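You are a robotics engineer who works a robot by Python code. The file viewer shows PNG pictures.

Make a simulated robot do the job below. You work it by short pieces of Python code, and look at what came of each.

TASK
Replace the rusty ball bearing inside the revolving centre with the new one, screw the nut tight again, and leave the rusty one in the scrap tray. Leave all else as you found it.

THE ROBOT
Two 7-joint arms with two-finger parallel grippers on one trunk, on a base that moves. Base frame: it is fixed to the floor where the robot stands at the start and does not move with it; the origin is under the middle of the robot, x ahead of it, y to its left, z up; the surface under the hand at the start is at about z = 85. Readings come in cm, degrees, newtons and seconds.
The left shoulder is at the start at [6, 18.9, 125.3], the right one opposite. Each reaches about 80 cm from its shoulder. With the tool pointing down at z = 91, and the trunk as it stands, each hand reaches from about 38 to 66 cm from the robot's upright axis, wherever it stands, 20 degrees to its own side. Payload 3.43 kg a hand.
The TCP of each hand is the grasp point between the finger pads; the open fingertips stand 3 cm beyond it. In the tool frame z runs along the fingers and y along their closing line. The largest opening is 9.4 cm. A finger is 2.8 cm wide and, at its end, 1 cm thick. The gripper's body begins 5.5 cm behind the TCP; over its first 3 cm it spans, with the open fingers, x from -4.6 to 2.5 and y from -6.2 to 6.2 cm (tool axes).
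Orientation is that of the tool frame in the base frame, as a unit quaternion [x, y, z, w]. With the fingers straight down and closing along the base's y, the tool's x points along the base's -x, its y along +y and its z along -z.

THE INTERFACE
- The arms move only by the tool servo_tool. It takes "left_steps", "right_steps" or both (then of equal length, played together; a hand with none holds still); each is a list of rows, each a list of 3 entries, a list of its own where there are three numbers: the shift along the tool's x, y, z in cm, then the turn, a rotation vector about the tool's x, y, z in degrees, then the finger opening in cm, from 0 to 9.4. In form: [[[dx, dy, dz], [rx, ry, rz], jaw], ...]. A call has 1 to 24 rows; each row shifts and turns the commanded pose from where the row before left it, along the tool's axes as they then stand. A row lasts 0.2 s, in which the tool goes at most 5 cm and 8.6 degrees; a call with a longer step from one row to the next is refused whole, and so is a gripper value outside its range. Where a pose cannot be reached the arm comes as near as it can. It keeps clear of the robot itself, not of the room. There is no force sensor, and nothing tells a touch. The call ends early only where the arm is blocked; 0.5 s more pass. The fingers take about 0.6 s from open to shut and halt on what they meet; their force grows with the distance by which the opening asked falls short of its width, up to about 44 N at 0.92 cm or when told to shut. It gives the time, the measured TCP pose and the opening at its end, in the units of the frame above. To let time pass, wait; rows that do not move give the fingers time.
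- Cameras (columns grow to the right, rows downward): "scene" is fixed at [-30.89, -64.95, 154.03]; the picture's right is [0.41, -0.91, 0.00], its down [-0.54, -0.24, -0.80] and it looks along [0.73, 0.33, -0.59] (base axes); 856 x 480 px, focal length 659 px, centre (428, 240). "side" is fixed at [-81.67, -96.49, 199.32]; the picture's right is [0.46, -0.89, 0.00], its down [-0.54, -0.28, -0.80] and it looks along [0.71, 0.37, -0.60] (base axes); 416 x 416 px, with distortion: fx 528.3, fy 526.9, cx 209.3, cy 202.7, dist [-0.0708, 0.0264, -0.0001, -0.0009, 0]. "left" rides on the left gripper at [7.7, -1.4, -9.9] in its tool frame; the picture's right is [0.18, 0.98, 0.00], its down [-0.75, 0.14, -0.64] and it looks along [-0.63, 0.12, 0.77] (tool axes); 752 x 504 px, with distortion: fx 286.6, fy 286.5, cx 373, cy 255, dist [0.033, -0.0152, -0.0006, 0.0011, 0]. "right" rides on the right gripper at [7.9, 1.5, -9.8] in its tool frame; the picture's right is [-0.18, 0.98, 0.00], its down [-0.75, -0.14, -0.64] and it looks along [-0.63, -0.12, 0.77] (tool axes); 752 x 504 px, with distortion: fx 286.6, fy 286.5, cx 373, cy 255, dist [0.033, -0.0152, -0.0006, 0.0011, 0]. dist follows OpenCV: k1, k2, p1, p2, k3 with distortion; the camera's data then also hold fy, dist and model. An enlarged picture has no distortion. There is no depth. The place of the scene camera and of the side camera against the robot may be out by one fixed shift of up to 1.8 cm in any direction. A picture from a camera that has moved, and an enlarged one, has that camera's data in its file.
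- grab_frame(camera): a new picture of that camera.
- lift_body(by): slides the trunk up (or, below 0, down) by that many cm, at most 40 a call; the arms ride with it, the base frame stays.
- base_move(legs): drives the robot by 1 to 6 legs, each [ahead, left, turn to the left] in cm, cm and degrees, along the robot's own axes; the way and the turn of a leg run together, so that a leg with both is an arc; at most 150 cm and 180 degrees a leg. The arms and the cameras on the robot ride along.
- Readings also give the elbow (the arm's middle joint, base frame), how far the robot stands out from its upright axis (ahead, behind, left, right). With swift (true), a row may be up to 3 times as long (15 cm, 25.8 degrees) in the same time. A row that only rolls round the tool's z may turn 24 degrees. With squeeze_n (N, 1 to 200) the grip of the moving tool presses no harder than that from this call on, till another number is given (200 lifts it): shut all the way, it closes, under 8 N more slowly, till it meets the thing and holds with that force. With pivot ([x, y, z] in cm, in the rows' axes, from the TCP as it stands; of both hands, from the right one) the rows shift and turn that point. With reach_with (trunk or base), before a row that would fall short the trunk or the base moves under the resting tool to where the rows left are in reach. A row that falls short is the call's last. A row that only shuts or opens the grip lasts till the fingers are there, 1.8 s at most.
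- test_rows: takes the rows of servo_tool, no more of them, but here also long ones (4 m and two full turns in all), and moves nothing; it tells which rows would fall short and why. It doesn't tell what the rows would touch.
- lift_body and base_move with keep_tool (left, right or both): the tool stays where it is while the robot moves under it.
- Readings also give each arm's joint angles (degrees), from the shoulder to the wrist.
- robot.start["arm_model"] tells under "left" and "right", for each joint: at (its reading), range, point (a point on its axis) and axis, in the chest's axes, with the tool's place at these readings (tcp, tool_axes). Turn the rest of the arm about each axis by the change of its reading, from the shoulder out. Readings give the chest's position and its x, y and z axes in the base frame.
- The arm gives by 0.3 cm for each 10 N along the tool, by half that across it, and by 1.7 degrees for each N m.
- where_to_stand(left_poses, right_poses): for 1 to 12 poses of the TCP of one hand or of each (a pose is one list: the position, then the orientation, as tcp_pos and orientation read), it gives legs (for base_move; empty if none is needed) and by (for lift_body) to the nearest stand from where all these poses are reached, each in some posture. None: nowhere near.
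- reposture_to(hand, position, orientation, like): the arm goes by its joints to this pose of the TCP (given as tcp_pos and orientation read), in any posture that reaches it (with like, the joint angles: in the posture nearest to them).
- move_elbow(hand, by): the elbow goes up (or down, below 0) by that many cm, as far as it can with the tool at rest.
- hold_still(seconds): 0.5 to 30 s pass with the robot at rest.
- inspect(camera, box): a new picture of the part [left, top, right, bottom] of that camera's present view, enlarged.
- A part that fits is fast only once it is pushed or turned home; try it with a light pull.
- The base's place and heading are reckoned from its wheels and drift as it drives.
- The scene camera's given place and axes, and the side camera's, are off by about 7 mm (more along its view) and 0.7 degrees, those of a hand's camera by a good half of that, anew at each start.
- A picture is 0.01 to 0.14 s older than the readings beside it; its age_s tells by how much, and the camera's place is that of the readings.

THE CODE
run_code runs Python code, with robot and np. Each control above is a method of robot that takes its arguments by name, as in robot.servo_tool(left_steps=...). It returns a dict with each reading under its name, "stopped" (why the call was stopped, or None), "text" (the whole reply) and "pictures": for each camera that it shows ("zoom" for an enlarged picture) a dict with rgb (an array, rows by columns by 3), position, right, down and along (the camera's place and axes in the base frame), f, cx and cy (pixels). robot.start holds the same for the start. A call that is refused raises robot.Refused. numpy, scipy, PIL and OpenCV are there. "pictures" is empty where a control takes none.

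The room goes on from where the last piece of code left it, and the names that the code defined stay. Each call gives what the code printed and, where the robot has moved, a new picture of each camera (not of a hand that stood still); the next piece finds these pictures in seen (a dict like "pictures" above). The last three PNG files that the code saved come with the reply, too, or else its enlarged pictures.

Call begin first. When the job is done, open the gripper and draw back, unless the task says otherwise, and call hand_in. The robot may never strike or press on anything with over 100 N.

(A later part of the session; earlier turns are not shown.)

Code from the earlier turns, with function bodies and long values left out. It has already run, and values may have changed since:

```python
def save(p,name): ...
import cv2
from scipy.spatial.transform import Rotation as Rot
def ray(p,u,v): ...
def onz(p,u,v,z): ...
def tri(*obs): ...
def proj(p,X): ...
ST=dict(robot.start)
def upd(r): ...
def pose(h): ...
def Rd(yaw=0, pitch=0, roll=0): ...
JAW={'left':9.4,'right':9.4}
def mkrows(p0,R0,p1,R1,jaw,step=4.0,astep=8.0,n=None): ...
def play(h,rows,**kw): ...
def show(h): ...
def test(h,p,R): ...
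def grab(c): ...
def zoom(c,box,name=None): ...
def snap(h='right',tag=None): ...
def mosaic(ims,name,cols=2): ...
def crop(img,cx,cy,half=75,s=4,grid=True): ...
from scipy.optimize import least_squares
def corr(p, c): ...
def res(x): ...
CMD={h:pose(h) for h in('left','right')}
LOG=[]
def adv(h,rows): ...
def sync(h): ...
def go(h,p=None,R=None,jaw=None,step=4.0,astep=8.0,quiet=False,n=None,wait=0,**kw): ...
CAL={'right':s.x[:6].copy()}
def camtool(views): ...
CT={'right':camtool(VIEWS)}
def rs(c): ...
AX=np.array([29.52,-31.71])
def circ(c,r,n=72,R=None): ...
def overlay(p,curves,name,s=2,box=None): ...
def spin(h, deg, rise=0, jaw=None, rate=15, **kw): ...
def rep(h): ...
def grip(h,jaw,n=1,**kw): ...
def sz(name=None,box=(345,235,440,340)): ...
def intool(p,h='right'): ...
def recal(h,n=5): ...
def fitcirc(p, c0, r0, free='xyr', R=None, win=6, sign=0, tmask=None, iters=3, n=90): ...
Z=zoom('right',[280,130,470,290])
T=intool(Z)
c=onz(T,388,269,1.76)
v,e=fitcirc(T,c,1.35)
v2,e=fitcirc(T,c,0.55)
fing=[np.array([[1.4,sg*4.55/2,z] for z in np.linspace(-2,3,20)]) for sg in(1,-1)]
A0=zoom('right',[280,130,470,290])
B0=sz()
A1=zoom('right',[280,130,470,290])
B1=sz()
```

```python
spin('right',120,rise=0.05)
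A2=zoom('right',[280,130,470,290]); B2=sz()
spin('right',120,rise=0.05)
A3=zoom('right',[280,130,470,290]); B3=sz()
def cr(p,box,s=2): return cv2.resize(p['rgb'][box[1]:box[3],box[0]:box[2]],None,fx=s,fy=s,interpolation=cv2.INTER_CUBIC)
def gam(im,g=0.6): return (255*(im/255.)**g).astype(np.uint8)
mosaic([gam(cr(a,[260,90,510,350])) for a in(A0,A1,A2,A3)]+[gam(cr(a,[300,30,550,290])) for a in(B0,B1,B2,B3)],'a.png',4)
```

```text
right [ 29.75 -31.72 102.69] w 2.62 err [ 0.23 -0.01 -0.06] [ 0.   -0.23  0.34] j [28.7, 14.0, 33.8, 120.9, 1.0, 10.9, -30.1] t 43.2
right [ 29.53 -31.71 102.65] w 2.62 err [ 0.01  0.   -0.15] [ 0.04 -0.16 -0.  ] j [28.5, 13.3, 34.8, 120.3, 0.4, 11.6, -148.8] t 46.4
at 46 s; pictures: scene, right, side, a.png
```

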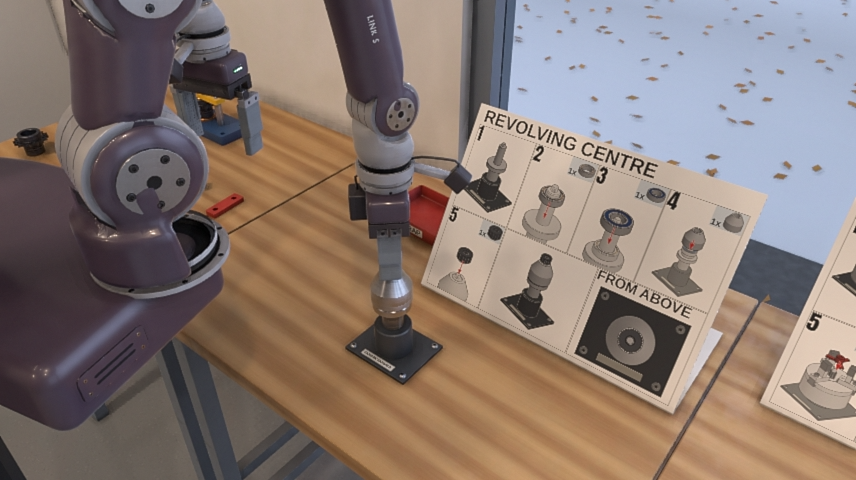

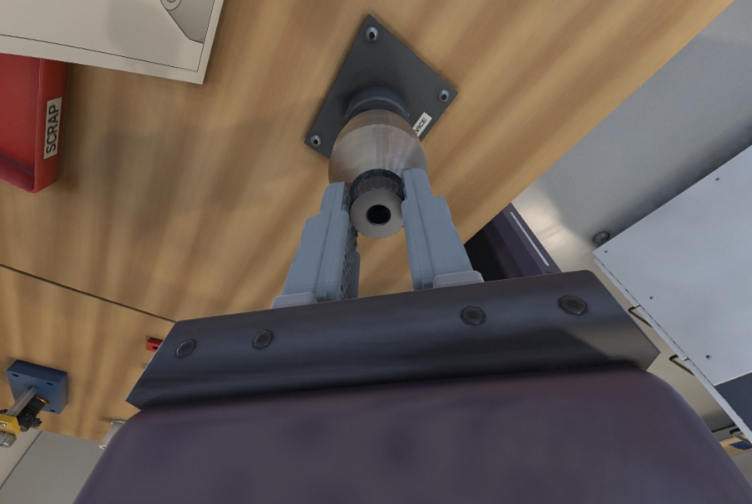

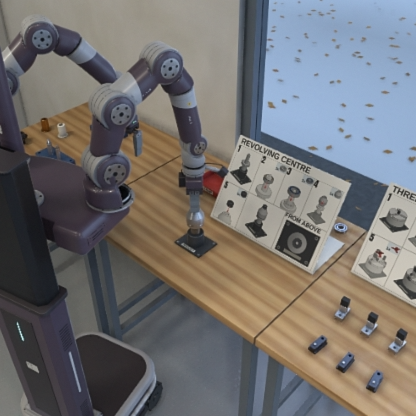

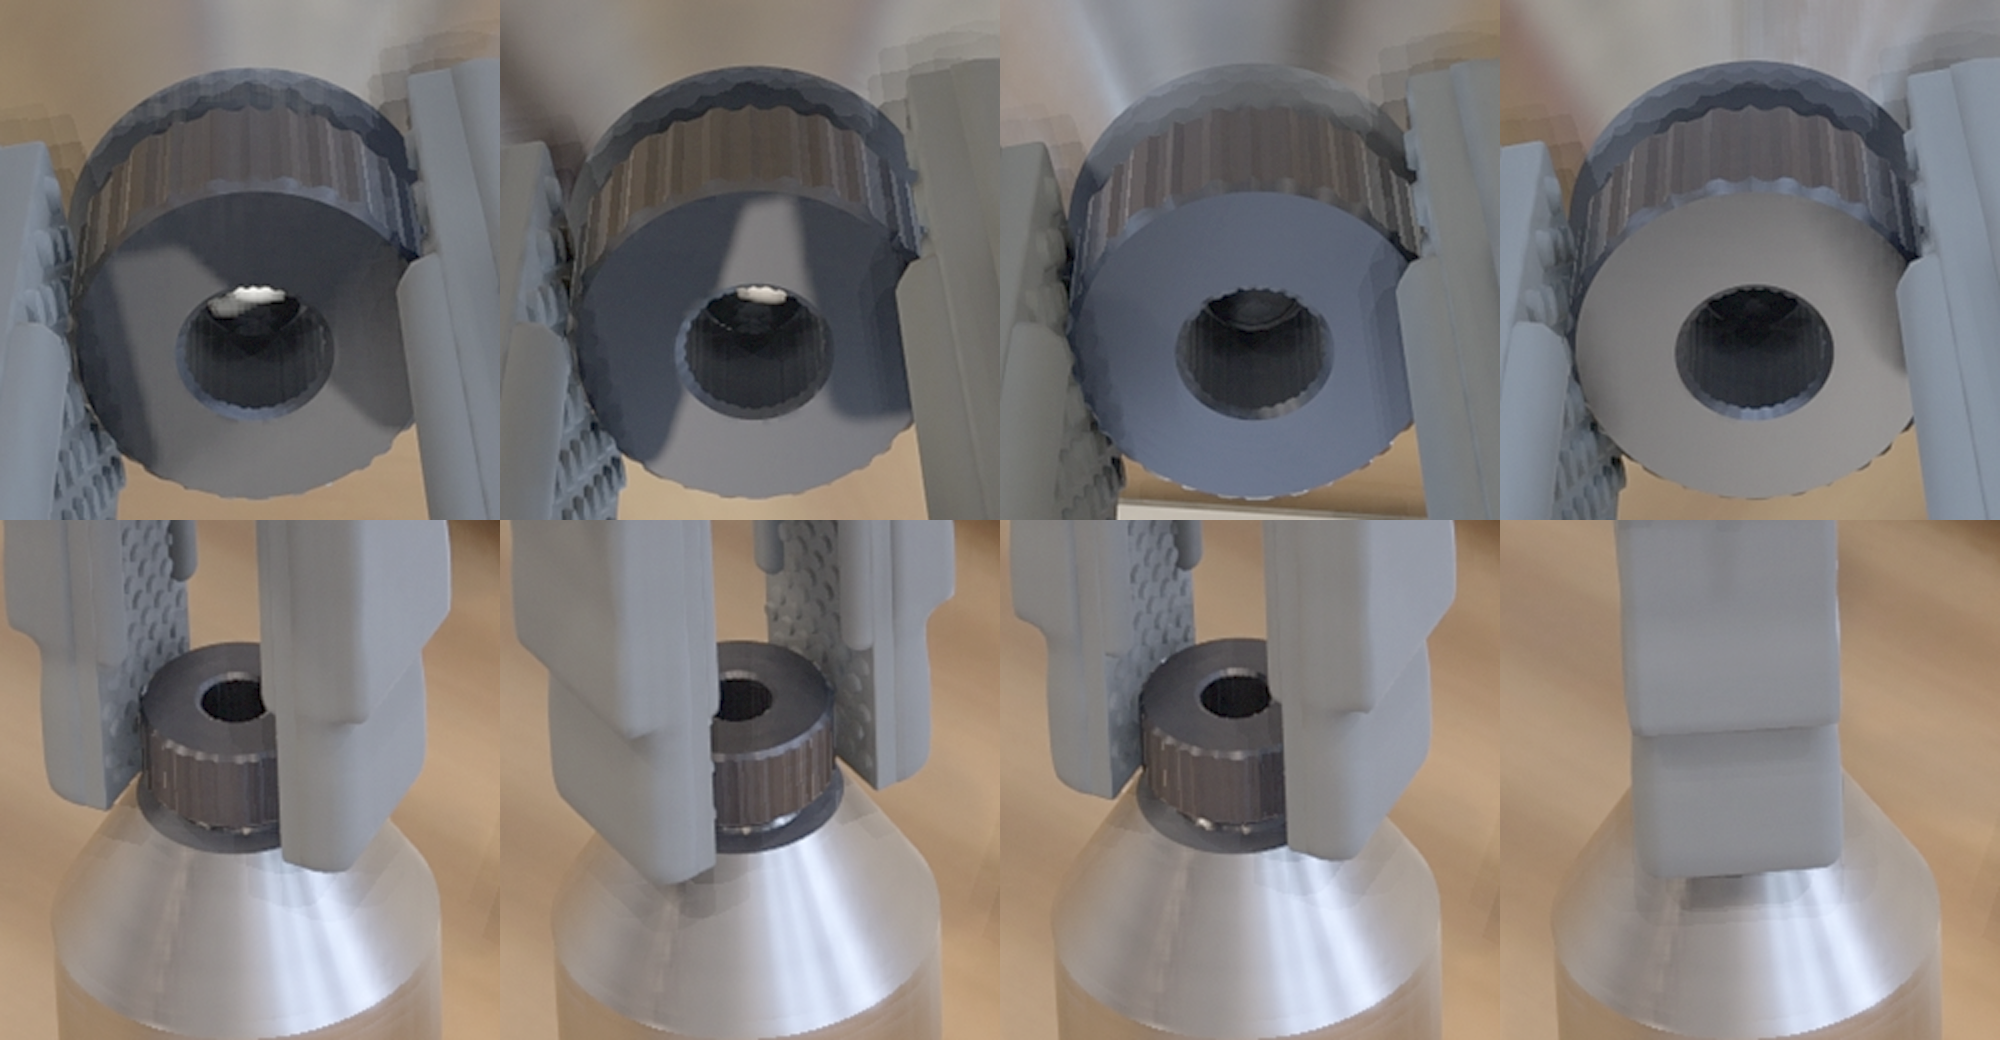

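```python
def pull(h='right',d=0.35):
    a=zoom(h,[280,130,470,290])
    p=CMD[h][0].copy(); go(h,p+[0,0,d]); b=zoom(h,[280,130,470,290])
    return a,b,p
a,b,p=pull()
mosaic([gam(cr(x,[260,90,510,350])) for x in(a,b)],'a.png',2)
go('right',p)
```

```text
right [ 29.53 -31.72 102.65] w 2.62 err [ 0.01 -0.01 -0.5 ] [0.16 0.04 0.25] j [28.6, 13.2, 34.7, 120.4, 0.8, 11.7, -149.7] t 46.9
right [ 29.53 -31.72 102.65] w 2.62 err [ 0.01 -0.01 -0.15] [ 0.1  -0.06  0.25] j [28.7, 13.4, 34.8, 120.2, 0.9, 11.6, -149.8] t 47.3
at 47 s; pictures: scene, side, a.png
```

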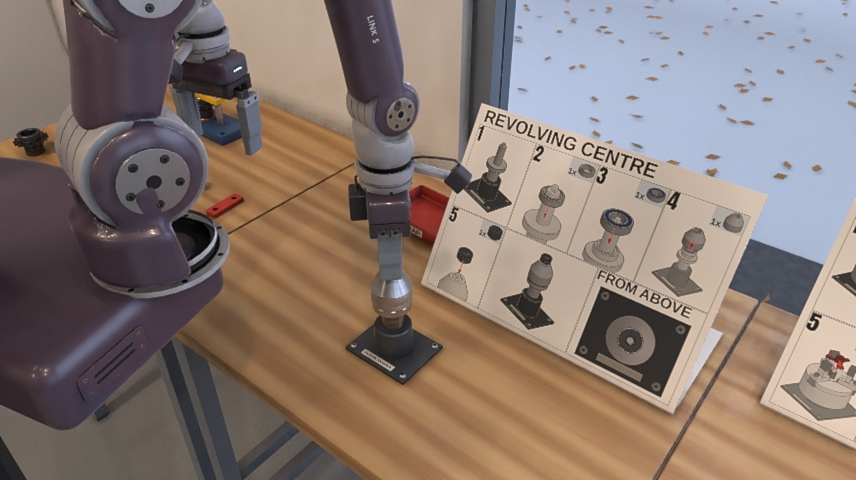

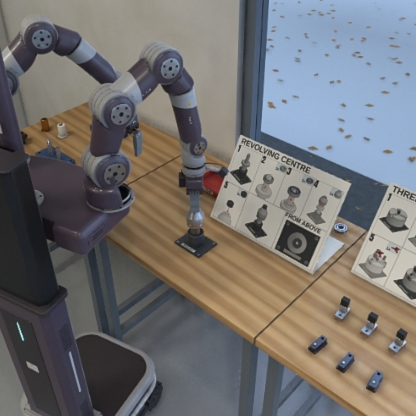

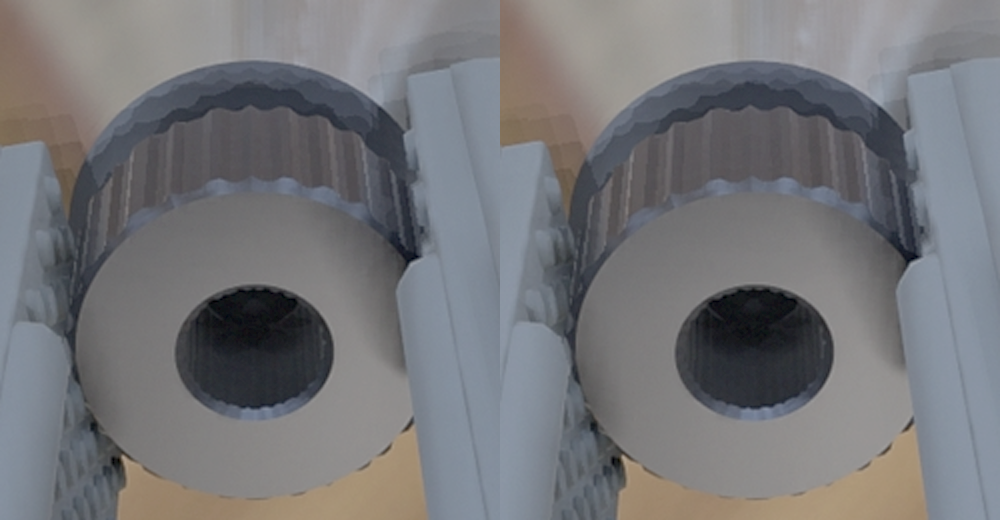

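```python
TOT=300
def stroke():
    global TOT
    grip('right',4.4)
    spin('right',-300,rate=20)
    grip('right',0)
    a=zoom('right',[280,130,470,290]); sa=sz()
    spin('right',150,rise=0.065); spin('right',150,rise=0.065); TOT+=300
    b,c,p=pull()
    mosaic([gam(cr(x,[260,90,510,350])) for x in(a,b,c)]+[gam(cr(sa,[300,30,550,290]))],'a.png',4)
    return p
p=stroke()
```

```text
right [ 29.54 -31.68 102.63] w 4.44 err [ 0.02  0.03 -0.17] [-0.31 -0.08  0.41] j [28.5, 13.4, 35.0, 120.3, -0.7, 10.9, -148.2] t 47.8
right [ 29.54 -31.79 102.68] w 4.44 err [ 0.02 -0.08 -0.12] [ 0.   -0.11 -0.34] j [28.8, 12.5, 36.3, 119.4, 0.7, 11.7, 150.9] t 51.4
right [ 29.56 -31.8  102.72] w 2.61 err [ 0.04 -0.09 -0.08] [ 0.11 -0.11  0.11] j [28.7, 12.6, 36.2, 119.3, 0.6, 11.8, 150.6] t 52.0
right [ 29.7  -31.72 102.77] w 2.61 err [ 0.18 -0.01 -0.09] [-0.03 -0.11  0.34] j [28.7, 12.4, 36.3, 119.1, 0.5, 11.9, 0.5] t 55.9
right [ 29.59 -31.63 102.82] w 2.61 err [ 0.07  0.08 -0.11] [-0.02 -0.26 -0.  ] j [28.6, 12.6, 36.6, 119.1, 0.7, 11.5, -149.2] t 60.0
right [ 29.59 -31.63 102.82] w 2.61 err [ 0.07  0.08 -0.46] [ 0.04 -0.16  0.1 ] j [28.6, 12.4, 36.6, 119.3, 0.7, 11.5, -149.4] t 60.5
at 60 s; pictures: scene, side, a.png
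```

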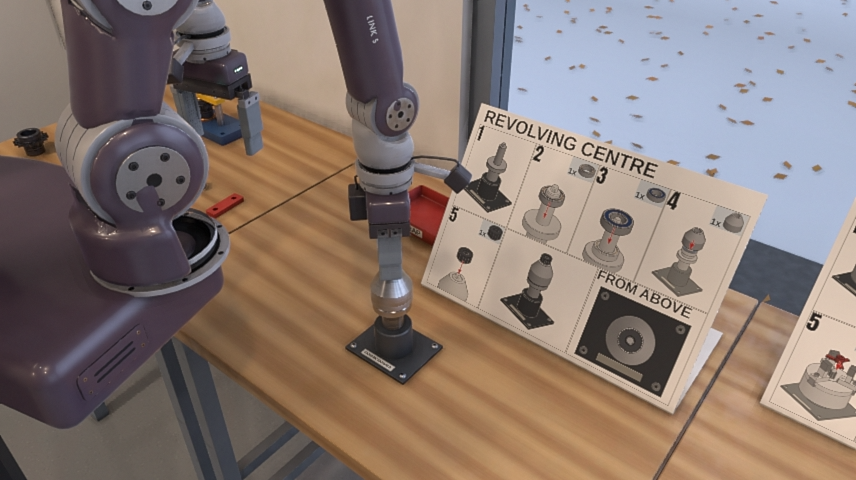

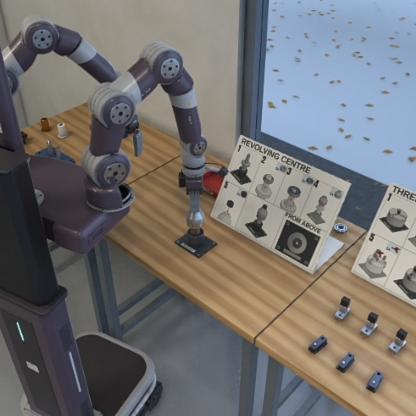

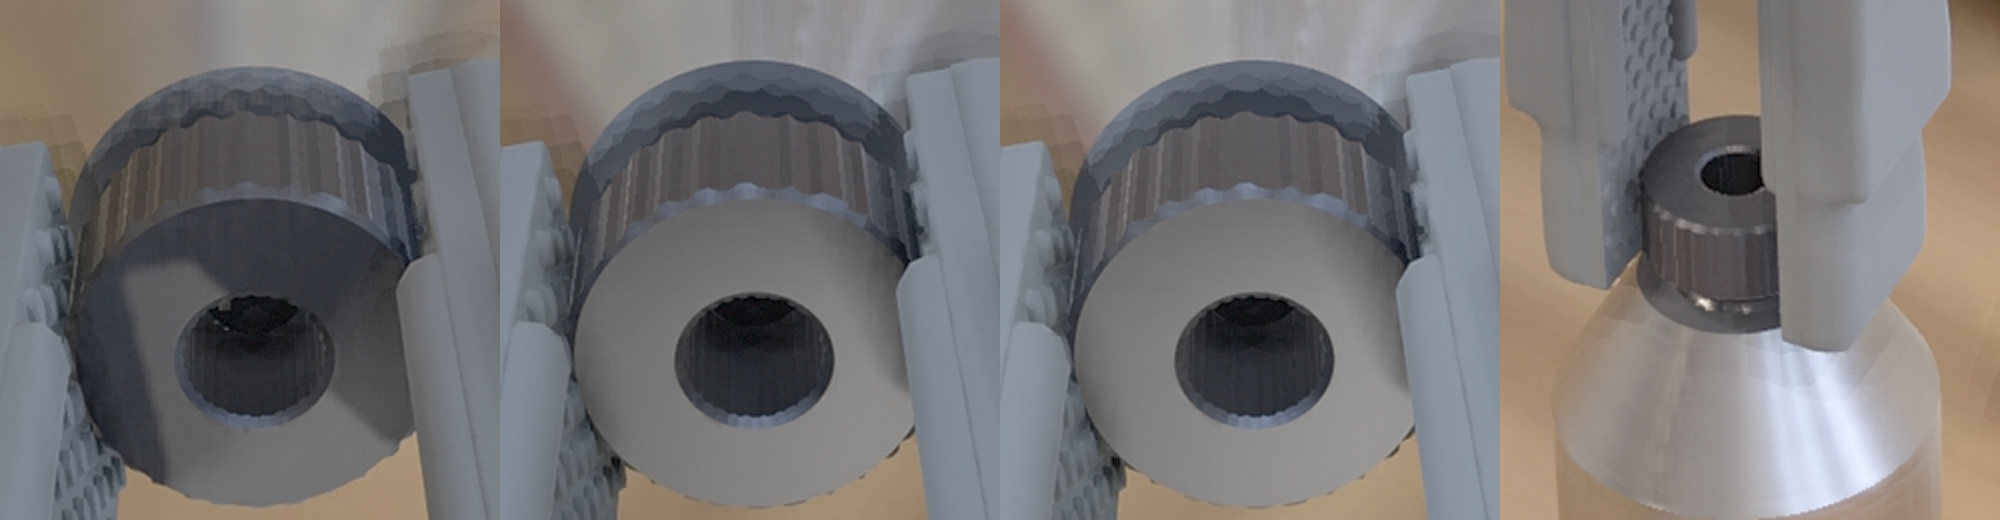

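```python
go('right',p)
p=stroke()
```

```text
right [ 29.58 -31.63 102.82] w 2.61 err [ 0.06  0.08 -0.11] [-0.02 -0.26  0.1 ] j [28.6, 12.6, 36.6, 119.2, 0.7, 11.4, -149.4] t 60.9
right [ 29.42 -31.79 102.61] w 4.41 err [-0.1  -0.08 -0.32] [ 0.04 -0.16  0.1 ] j [28.6, 12.7, 36.7, 119.1, 0.7, 11.4, -149.5] t 61.4
right [ 29.43 -31.84 102.6 ] w 4.41 err [-0.09 -0.13 -0.33] [ 0.11  0.   -0.23] j [28.8, 13.1, 36.2, 119.2, 0.6, 11.4, 151.0] t 64.8
right [ 29.68 -31.7  102.61] w 2.63 err [ 0.16  0.01 -0.32] [-0.23 -0.   -0.23] j [28.5, 13.0, 36.3, 119.3, -0.8, 11.1, 152.5] t 65.8
right [ 29.68 -31.71 102.75] w 2.63 err [ 0.16  0.   -0.24] [ 0.05 -0.25  0.09] j [28.7, 12.5, 37.1, 118.6, 0.7, 11.6, 0.5] t 69.9
right [ 29.54 -31.74 102.76] w 2.63 err [ 0.02 -0.03 -0.3 ] [ 0.1  -0.06  0.25] j [28.6, 12.2, 37.3, 118.6, 0.5, 11.8, -149.3] t 73.8
right [ 29.55 -31.74 102.76] w 2.63 err [ 0.03 -0.03 -0.65] [ 0.04 -0.16  0.16] j [28.6, 12.0, 37.3, 118.7, 0.5, 11.8, -149.2] t 74.2
at 74 s; pictures: scene, side, a.png
```

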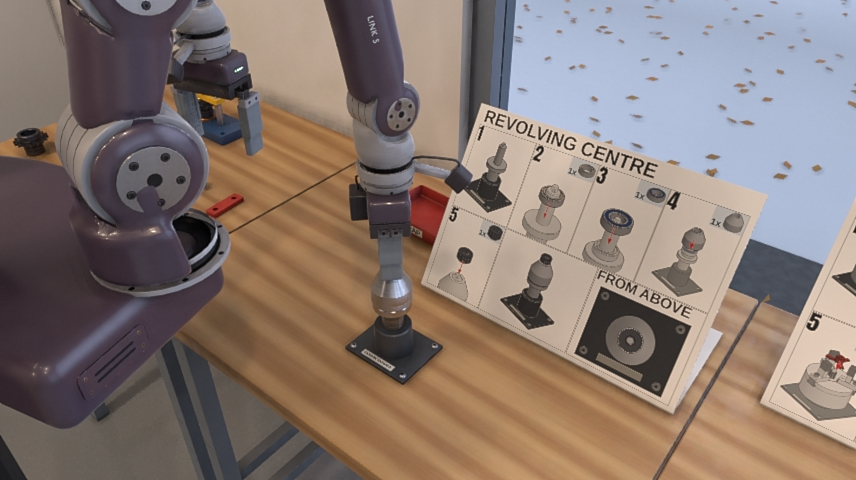

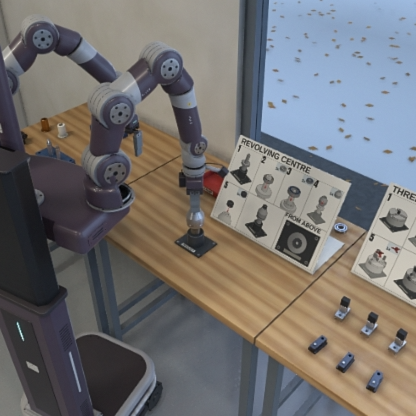

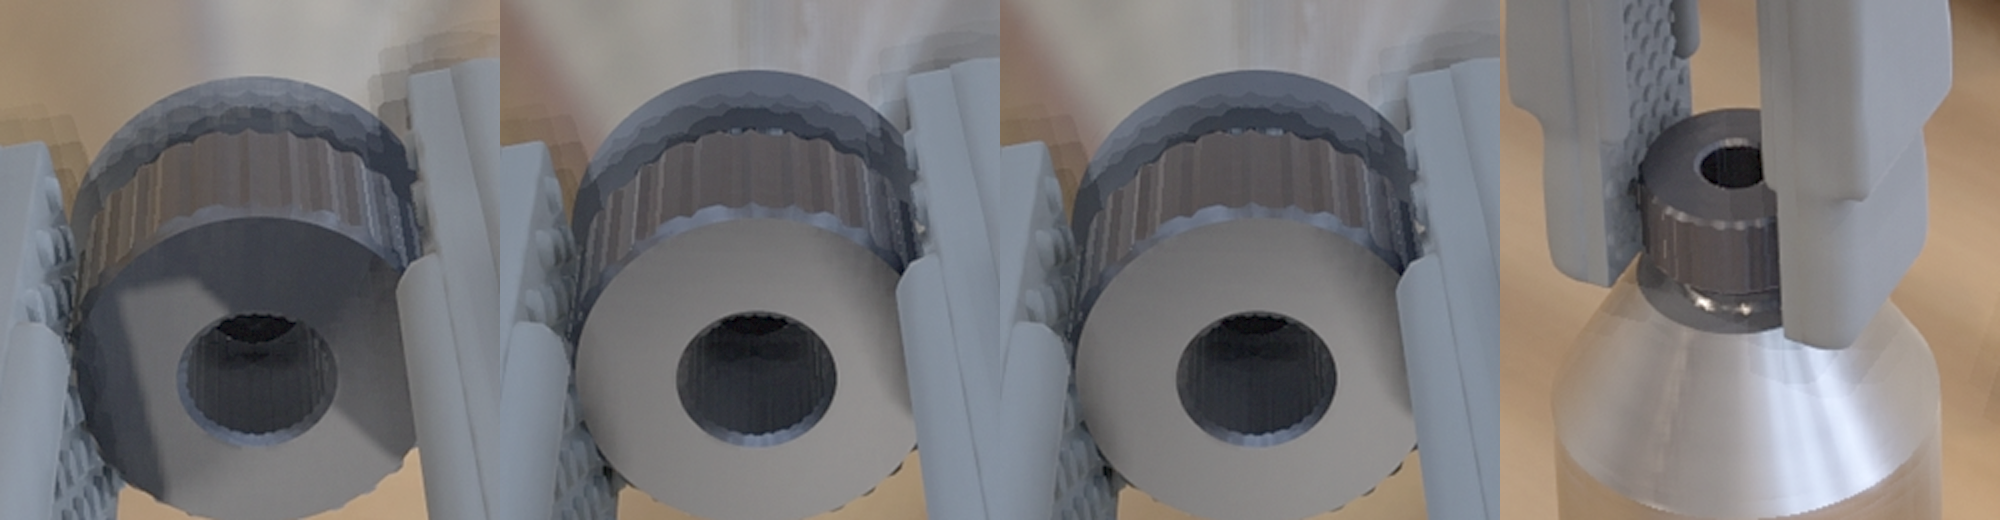

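```python
def stroke():
    global TOT
    grip('right',4.4)
    spin('right',-150,rate=20); spin('right',-150,rate=20)
    recal('right',3)
    go('right',[*AX,102.7+TOT/360*0.14],Rd(-180))
    grip('right',0)
    a=zoom('right',[280,130,470,290]); sa=sz()
    spin('right',150,rise=0.06); spin('right',150,rise=0.06); TOT+=300
    b,c,p=pull()
    mosaic([gam(cr(x,[260,90,510,350])) for x in(a,b,c)]+[gam(cr(sa,[300,30,550,290]))],'a.png',4)
    return p
go('right',p+[0,0,0.15])
p=stroke()
```

```text
right [ 29.54 -31.74 102.76] w 2.63 err [ 0.02 -0.03 -0.45] [ 0.14 -0.21 -0.  ] j [28.7, 12.1, 37.3, 118.6, 0.6, 11.7, -149.3] t 74.6
right [ 29.56 -31.8  102.79] w 4.41 err [ 0.04 -0.09 -0.42] [ 0.14 -0.21 -0.  ] j [28.7, 12.2, 37.3, 118.6, 0.7, 11.9, -149.4] t 75.2
right [ 29.53 -31.75 102.79] w 4.41 err [ 0.01 -0.04 -0.42] [-0.08  0.14 -0.02] j [28.5, 12.6, 36.5, 119.1, -0.7, 11.7, 2.3] t 77.3
right [ 29.6  -31.81 102.83] w 4.41 err [ 0.08 -0.1  -0.38] [ 0.    0.   -0.11] j [28.8, 12.9, 36.0, 119.3, 0.8, 11.6, 150.7] t 79.4
recal [ 0.04 -0.08 -0.41] [ 0.02 -0.02 -0.04]
right [ 29.46 -31.6  103.02] w 4.41 err [-0.06  0.11 -0.03] [ 0.11 -0.11  0.23] j [28.5, 12.3, 35.8, 119.9, 0.6, 11.8, 150.8] t 80.0
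right [ 29.5  -31.77 103.17] w 2.62 err [-0.02 -0.06  0.12] [-0.11 -0.23  0.11] j [28.5, 12.3, 35.9, 119.9, -0.2, 11.7, 151.7] t 80.6
right [ 29.53 -31.83 103.17] w 2.62 err [ 0.01 -0.12  0.06] [-0.09 -0.33 -0.02] j [28.7, 11.9, 36.2, 119.5, 0.6, 11.8, 0.8] t 84.6
right [ 29.57 -31.81 103.23] w 2.62 err [ 0.05 -0.1   0.06] [ 0.1  -0.06  0.1 ] j [28.5, 12.1, 35.9, 119.7, 0.6, 12.1, -149.1] t 88.5
right [ 29.57 -31.81 103.24] w 2.62 err [ 0.05 -0.1  -0.28] [ 0.1  -0.06  0.1 ] j [28.5, 11.9, 35.9, 119.9, 0.6, 12.1, -149.1] t 88.9
at 89 s; pictures: scene, right, side, a.png
```

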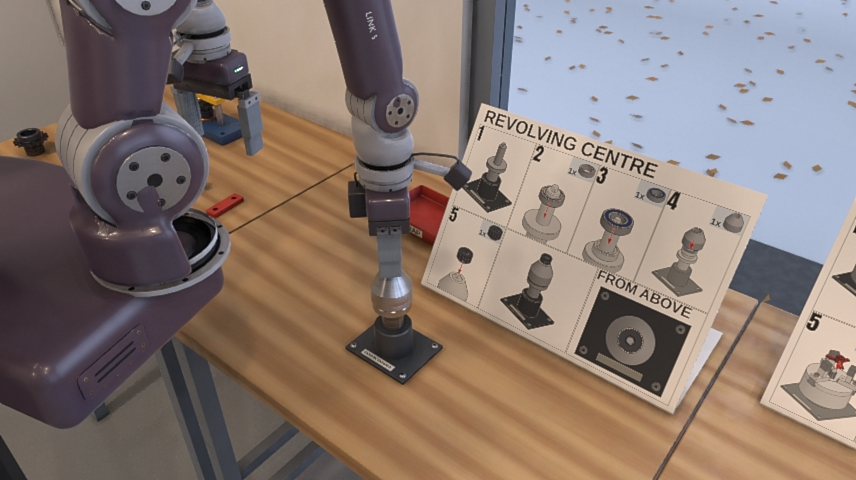

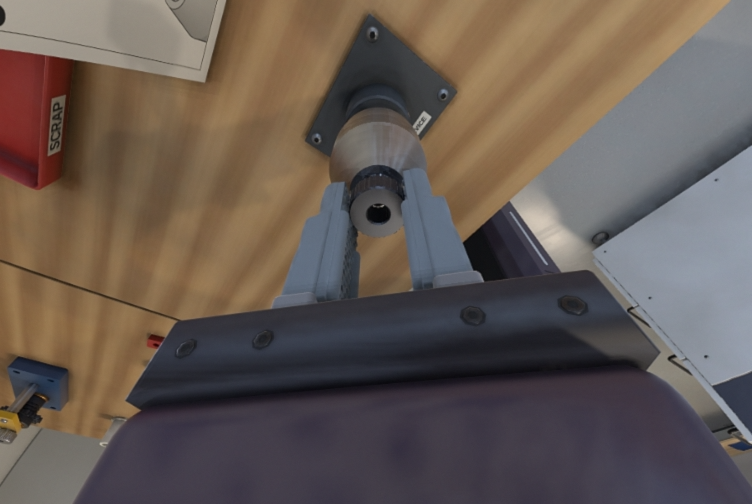

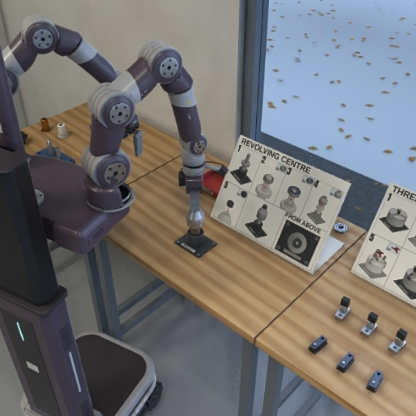

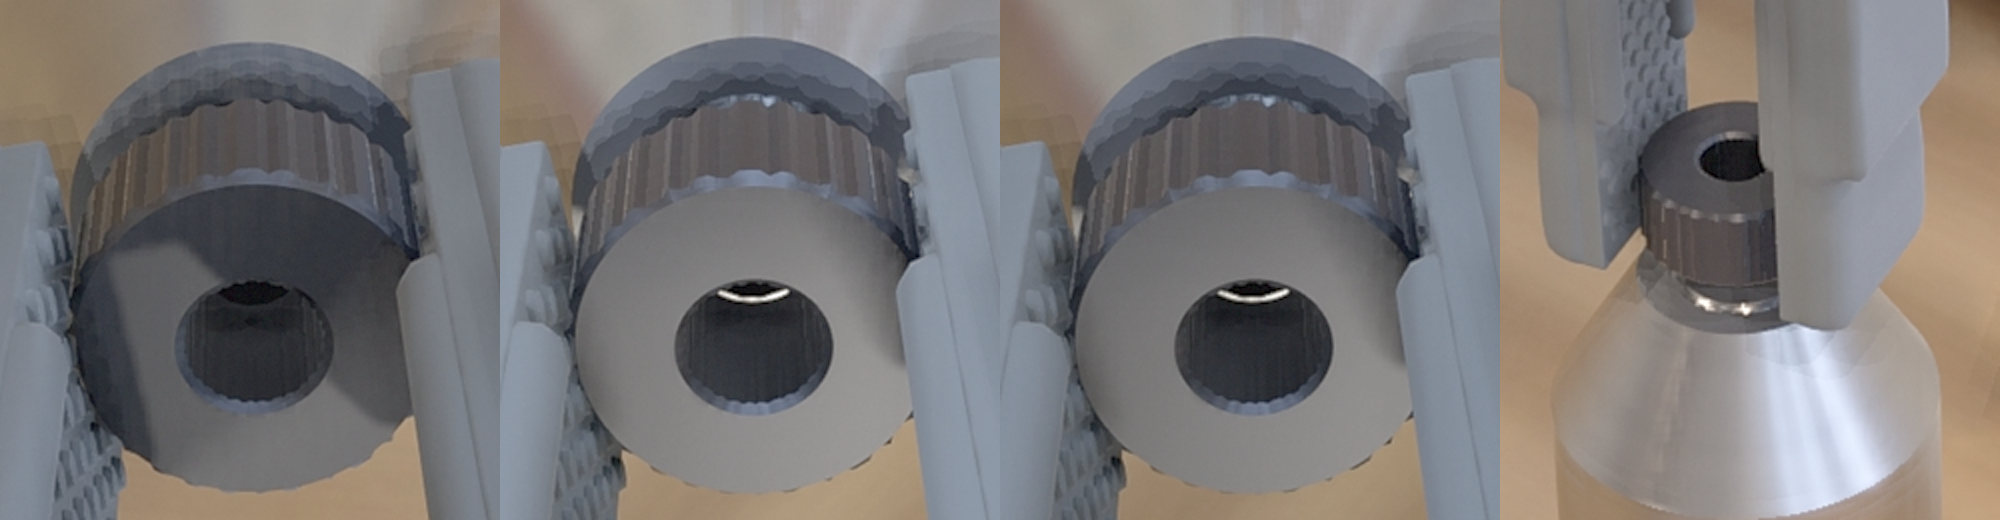

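```python
go('right',p+[0,0,0.2])
p=stroke()
```

```text
right [ 29.57 -31.81 103.23] w 2.62 err [ 0.05 -0.1  -0.14] [ 0.1  -0.06 -0.  ] j [28.6, 12.0, 35.9, 119.8, 0.7, 12.0, -149.2] t 89.3
right [ 29.54 -31.72 103.35] w 4.41 err [ 0.02 -0.01 -0.02] [ 0.1  -0.06 -0.  ] j [28.6, 11.9, 35.8, 119.8, 0.8, 12.3, -149.3] t 89.9
right [ 29.58 -31.68 103.31] w 4.41 err [ 0.06  0.03 -0.06] [-0.19  0.17 -0.6 ] j [28.3, 12.3, 35.3, 120.0, -0.8, 12.4, 3.1] t 92.0
right [ 29.44 -31.77 103.23] w 4.41 err [-0.08 -0.06 -0.14] [ 0.11  0.   -0.46] j [28.7, 12.4, 35.3, 120.1, 0.5, 12.2, 151.1] t 93.9
recal [ 0.   -0.01 -0.07] [ 0.01  0.04 -0.35]
right [ 29.48 -31.69 103.08] w 4.41 err [-0.04  0.02 -0.09] [ 0.11  0.   -0.11] j [28.5, 12.5, 35.5, 120.0, 0.3, 12.0, 151.3] t 94.4
right [ 29.54 -31.7  103.25] w 2.63 err [0.02 0.01 0.08] [-0.23 -0.11 -0.  ] j [28.4, 12.4, 35.5, 120.1, -0.8, 11.6, 152.3] t 95.1
right [ 29.66 -31.83 103.22] w 2.63 err [ 0.14 -0.12 -0.01] [ 0.08 -0.14  0.09] j [28.5, 11.9, 36.3, 119.3, 0.4, 12.3, 1.1] t 99.0
right [ 29.52 -31.6  103.21] w 2.63 err [ 0.    0.11 -0.08] [-0.11 -0.2   0.25] j [28.5, 11.2, 37.1, 119.2, 0.6, 12.3, -149.4] t 102.9
right [ 29.5  -31.67 103.35] w 2.63 err [-0.02  0.04 -0.29] [ 0.04 -0.16  0.16] j [28.6, 10.8, 36.9, 119.4, 0.6, 12.7, -149.3] t 103.5
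at 103 s; pictures: scene, side, a.png
```

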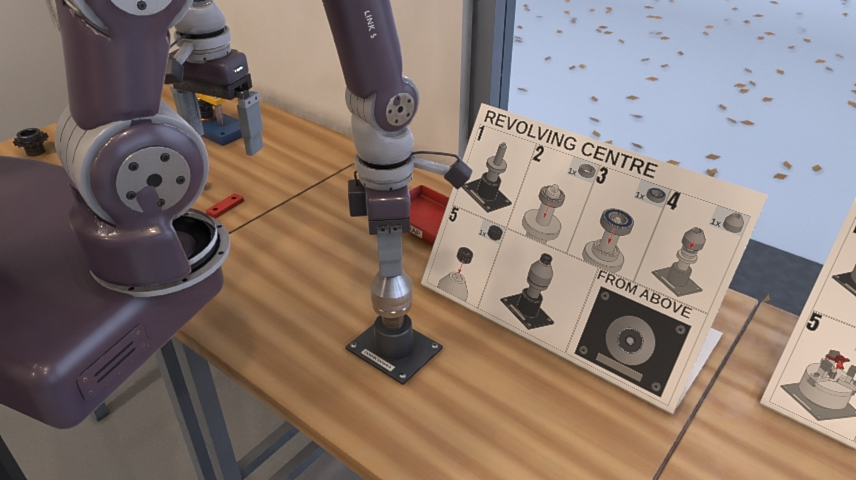

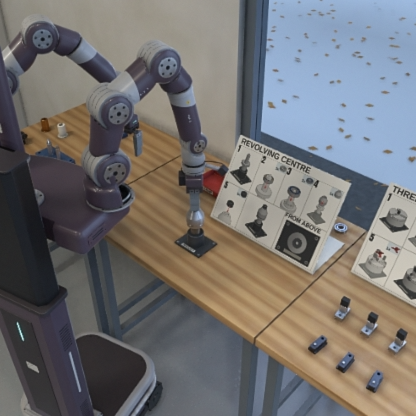

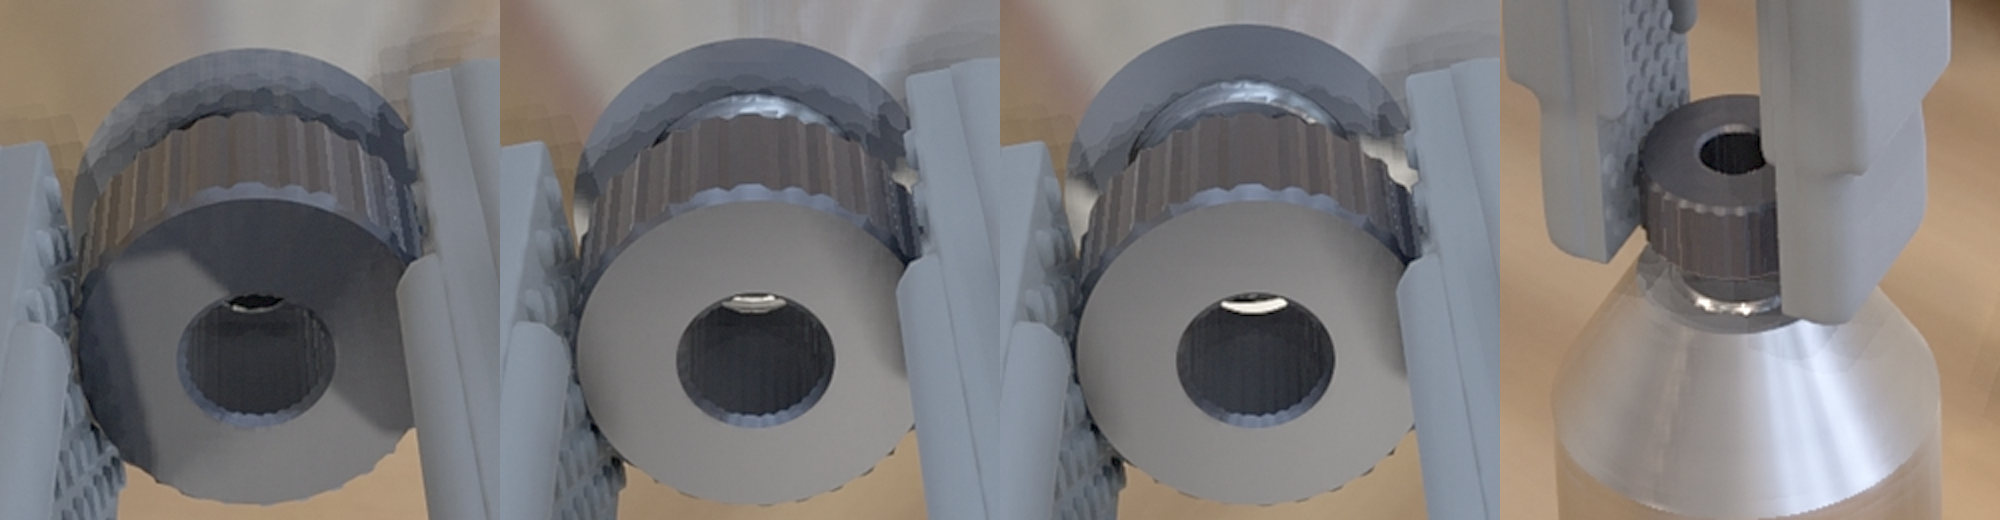

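```python
go('right',CMD['right'][0]+[0,0,0.6])
go('right',[*AX,107],step=1.5)
spin('right',-120)
NUTGRIP=zoom('right',[280,90,470,290],'a.png'); sz('b.png')
```

```text
right [ 29.41 -31.66 103.98] w 2.63 err [-0.11  0.05 -0.26] [ 0.04 -0.16 -0.  ] j [28.6, 8.9, 35.7, 120.2, 0.5, 15.0, -149.1] t 104.1
right [ 29.47 -31.56 106.72] w 0.0 err [-0.05  0.15 -0.28] [ 0.14 -0.21 -0.  ] j [28.5, 4.9, 32.8, 122.0, 0.4, 20.0, -148.9] t 104.9
right [ 29.48 -31.52 106.95] w 0.0 err [-0.04  0.19 -0.05] [-0.11  0.11 -0.  ] j [28.3, 5.1, 32.6, 121.8, -0.2, 20.4, -28.1] t 107.0
at 107 s; pictures: scene, right, side, a.png, b.png
```

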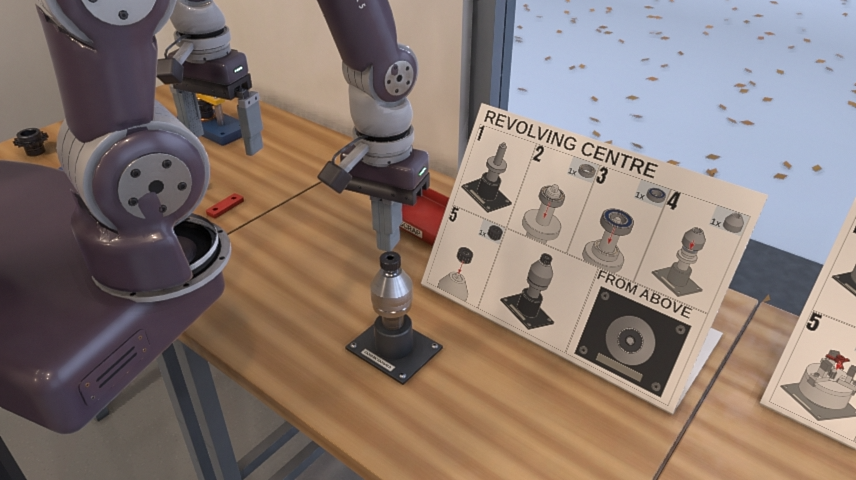

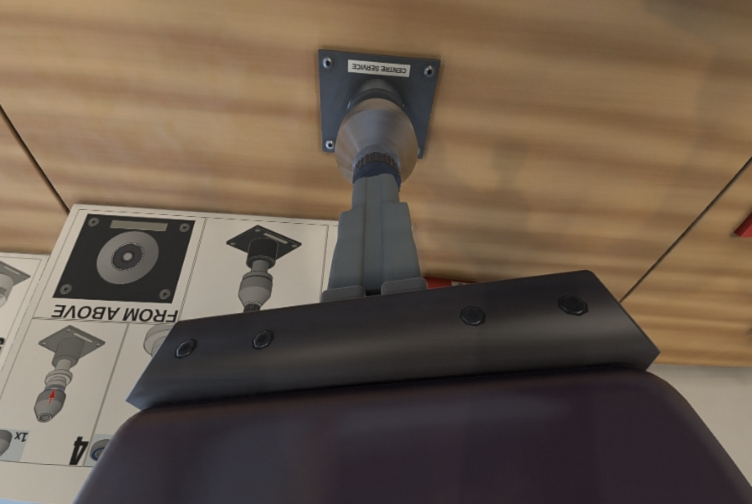

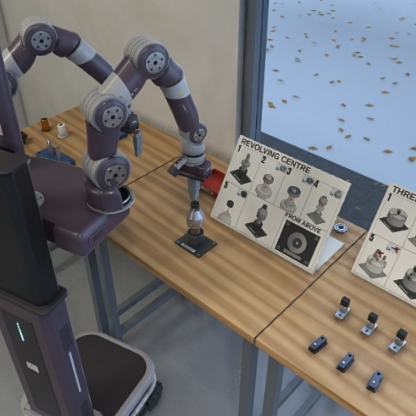

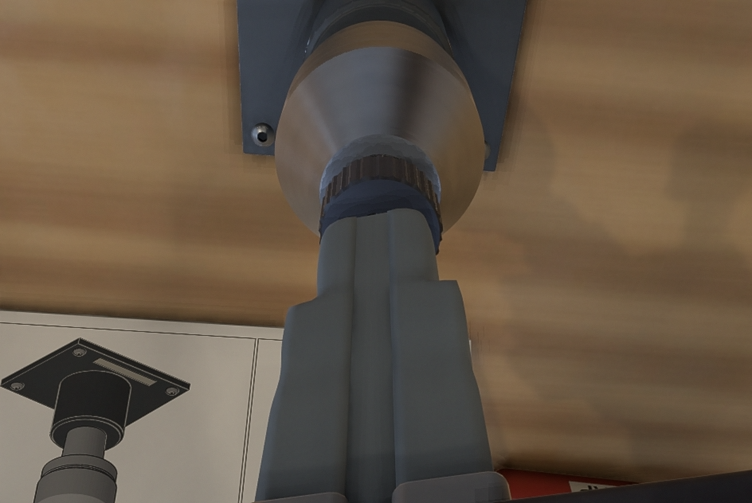

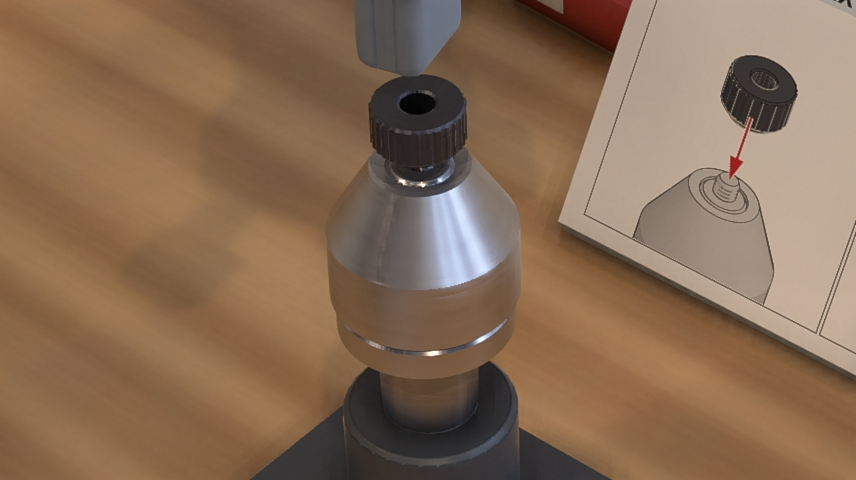

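```python
grip('right',4.6)
spin('right',-90,rate=20); spin('right',-90,rate=20)
recal('right',4)
go('right',[*AX,104.5],Rd(-180),step=2)
go('right',[*AX,102.75],Rd(-180),step=1)
ims=[sz()];ims2=[zoom('right',[280,130,470,290])]
grip('right',0,squeeze_n=25)
ims.append(sz());ims2.append(zoom('right',[280,130,470,290]))
spin('right',180,rise=0.1)
ims.append(sz());ims2.append(zoom('right',[280,130,470,290]))
go('right',CMD['right'][0]+[0,0,0.4])
ims.append(sz());ims2.append(zoom('right',[280,130,470,290]))
mosaic([gam(cr(x,[260,120,510,380])) for x in ims2]+[gam(cr(x,[300,0,550,260])) for x in ims],'a.png',4)
```

```text
right [ 29.53 -31.56 106.95] w 4.55 err [ 0.01  0.15 -0.05] [-0.    0.23 -0.  ] j [28.4, 5.2, 32.5, 121.6, -0.1, 20.7, -28.2] t 107.5
right [ 29.58 -31.66 106.8 ] w 4.55 err [ 0.06  0.05 -0.2 ] [ 0.   -0.16 -0.32] j [28.6, 4.7, 32.9, 121.7, 0.0, 20.5, 61.7] t 109.0
right [ 29.62 -31.65 106.8 ] w 4.55 err [ 0.1   0.06 -0.2 ] [ 0.11 -0.34 -0.11] j [28.6, 4.6, 33.1, 121.6, 0.3, 20.4, 151.3] t 110.4
recal [ 0.03  0.11 -0.12] [-0.   -0.04 -0.11]
right [ 29.39 -31.71 104.39] w 4.55 err [-0.13  0.   -0.11] [ 0.   -0.23  0.11] j [28.9, 8.0, 35.8, 120.2, 0.4, 15.7, 150.7] t 111.3
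right [ 29.5  -31.97 102.68] w 4.55 err [-0.02 -0.26 -0.07] [ 0.   -0.23  0.11] j [28.9, 10.8, 37.6, 118.7, 0.5, 12.7, 150.5] t 112.0
right [ 29.48 -31.73 102.75] w 2.64 err [-0.04 -0.02  0.  ] [ 0.   -0.23  0.23] j [28.8, 10.6, 37.5, 118.9, 0.4, 12.8, 150.6] t 113.5
right [ 29.47 -31.73 102.73] w 2.67 err [-0.05 -0.02 -0.12] [-0.11 -0.46  0.11] j [28.8, 10.8, 37.2, 119.3, 0.4, 12.3, -29.2] t 118.3
right [ 29.4  -31.77 103.22] w 2.65 err [-0.12 -0.06 -0.03] [-0.23 -0.46 -0.  ] j [28.8, 10.0, 36.8, 119.7, 0.1, 13.0, -28.9] t 118.9
at 119 s; pictures: scene, right, side, a.png
```

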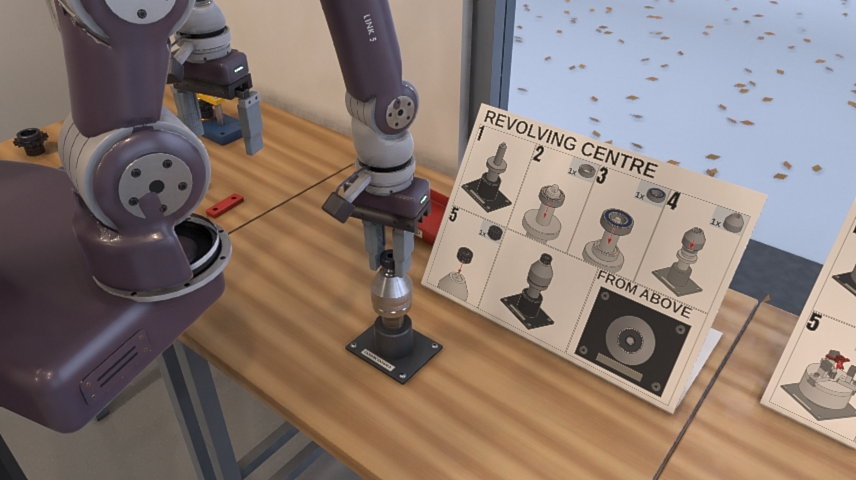

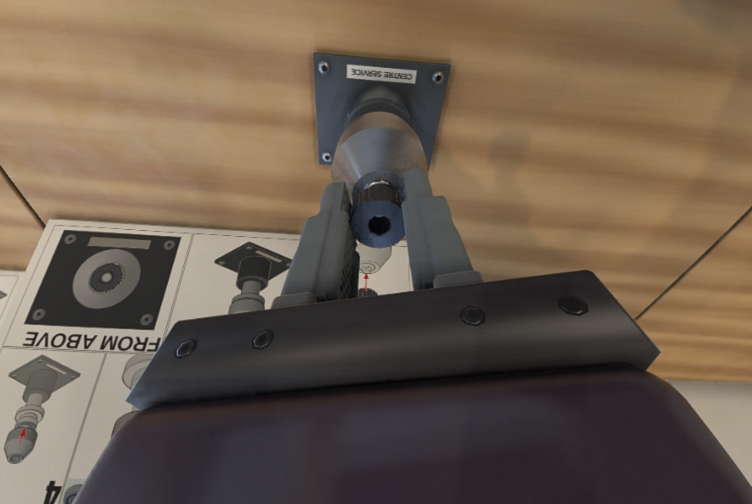

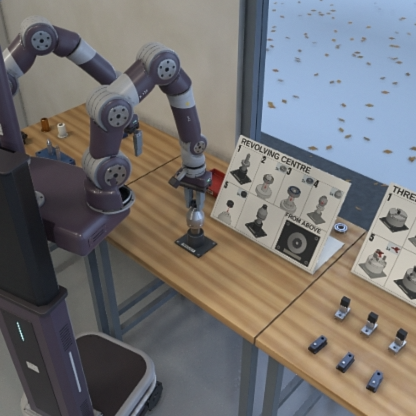

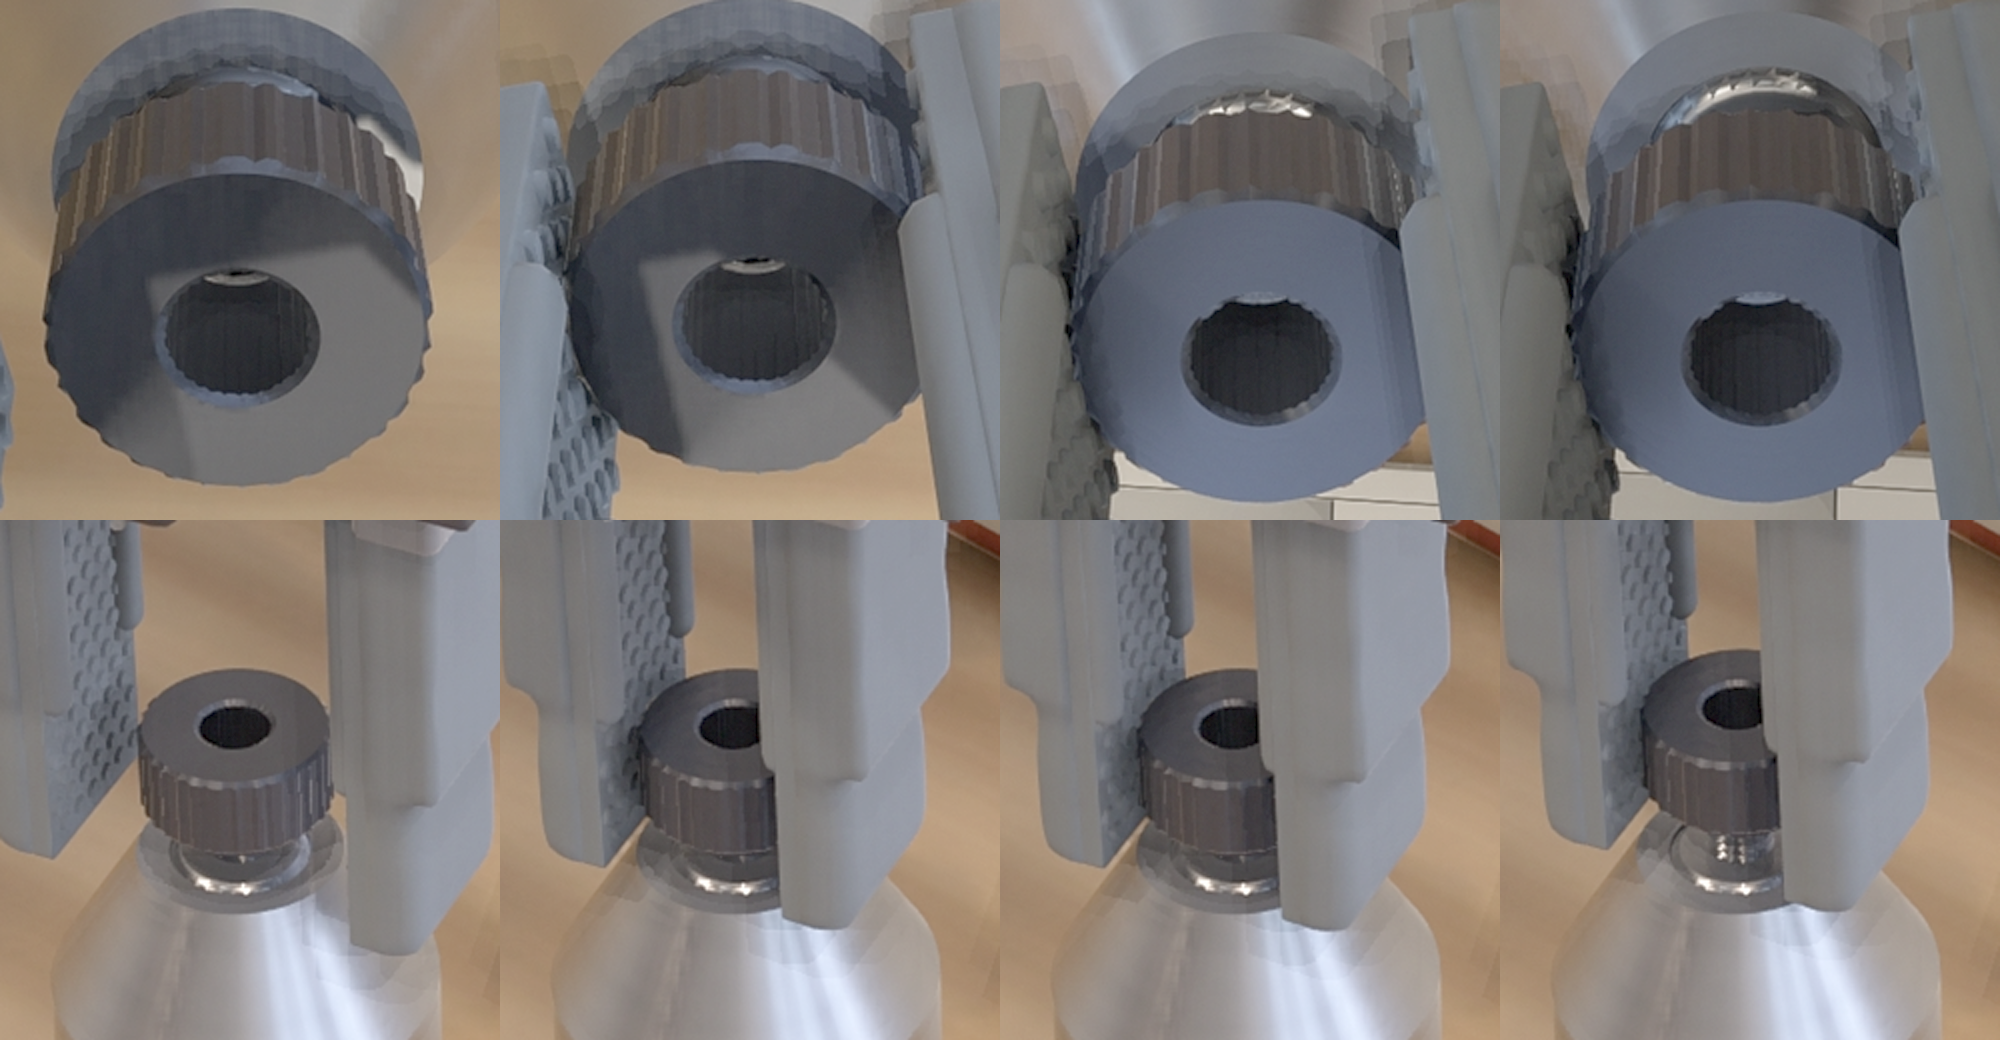

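```python
ims=[];ims2=[]
for d in (0.4,0.4,0.6,1.0):
    go('right',CMD['right'][0]+[0,0,d],n=2)
    ims.append(sz());ims2.append(zoom('right',[280,130,470,290]))
    if ST['right_gripper_width']<2.4: break
mosaic([gam(cr(x,[260,120,510,380])) for x in ims2]+[gam(cr(x,[300,0,550,260])) for x in ims],'a.png',len(ims))
```

```text
right [ 29.38 -31.65 103.44] w 2.65 err [-0.14  0.06 -0.21] [-0.34 -0.23 -0.  ] j [28.7, 9.5, 36.4, 119.9, 0.0, 13.7, -28.7] t 119.6
right [ 29.41 -31.74 103.84] w 2.65 err [-0.11 -0.03 -0.21] [-0.34 -0.23 -0.  ] j [28.7, 8.9, 35.9, 120.3, 0.0, 14.5, -28.7] t 120.3
right [ 29.6  -31.83 104.35] w 2.65 err [ 0.08 -0.12 -0.3 ] [-0.23 -0.46 -0.  ] j [28.8, 8.2, 35.4, 120.5, 0.1, 15.5, -28.8] t 121.0
right [ 29.44 -31.76 105.45] w 2.65 err [-0.08 -0.05 -0.2 ] [-0.23 -0.23 -0.  ] j [28.7, 6.8, 34.3, 121.1, 0.0, 17.4, -28.7] t 121.8
at 122 s; pictures: scene, right, side, a.png
```

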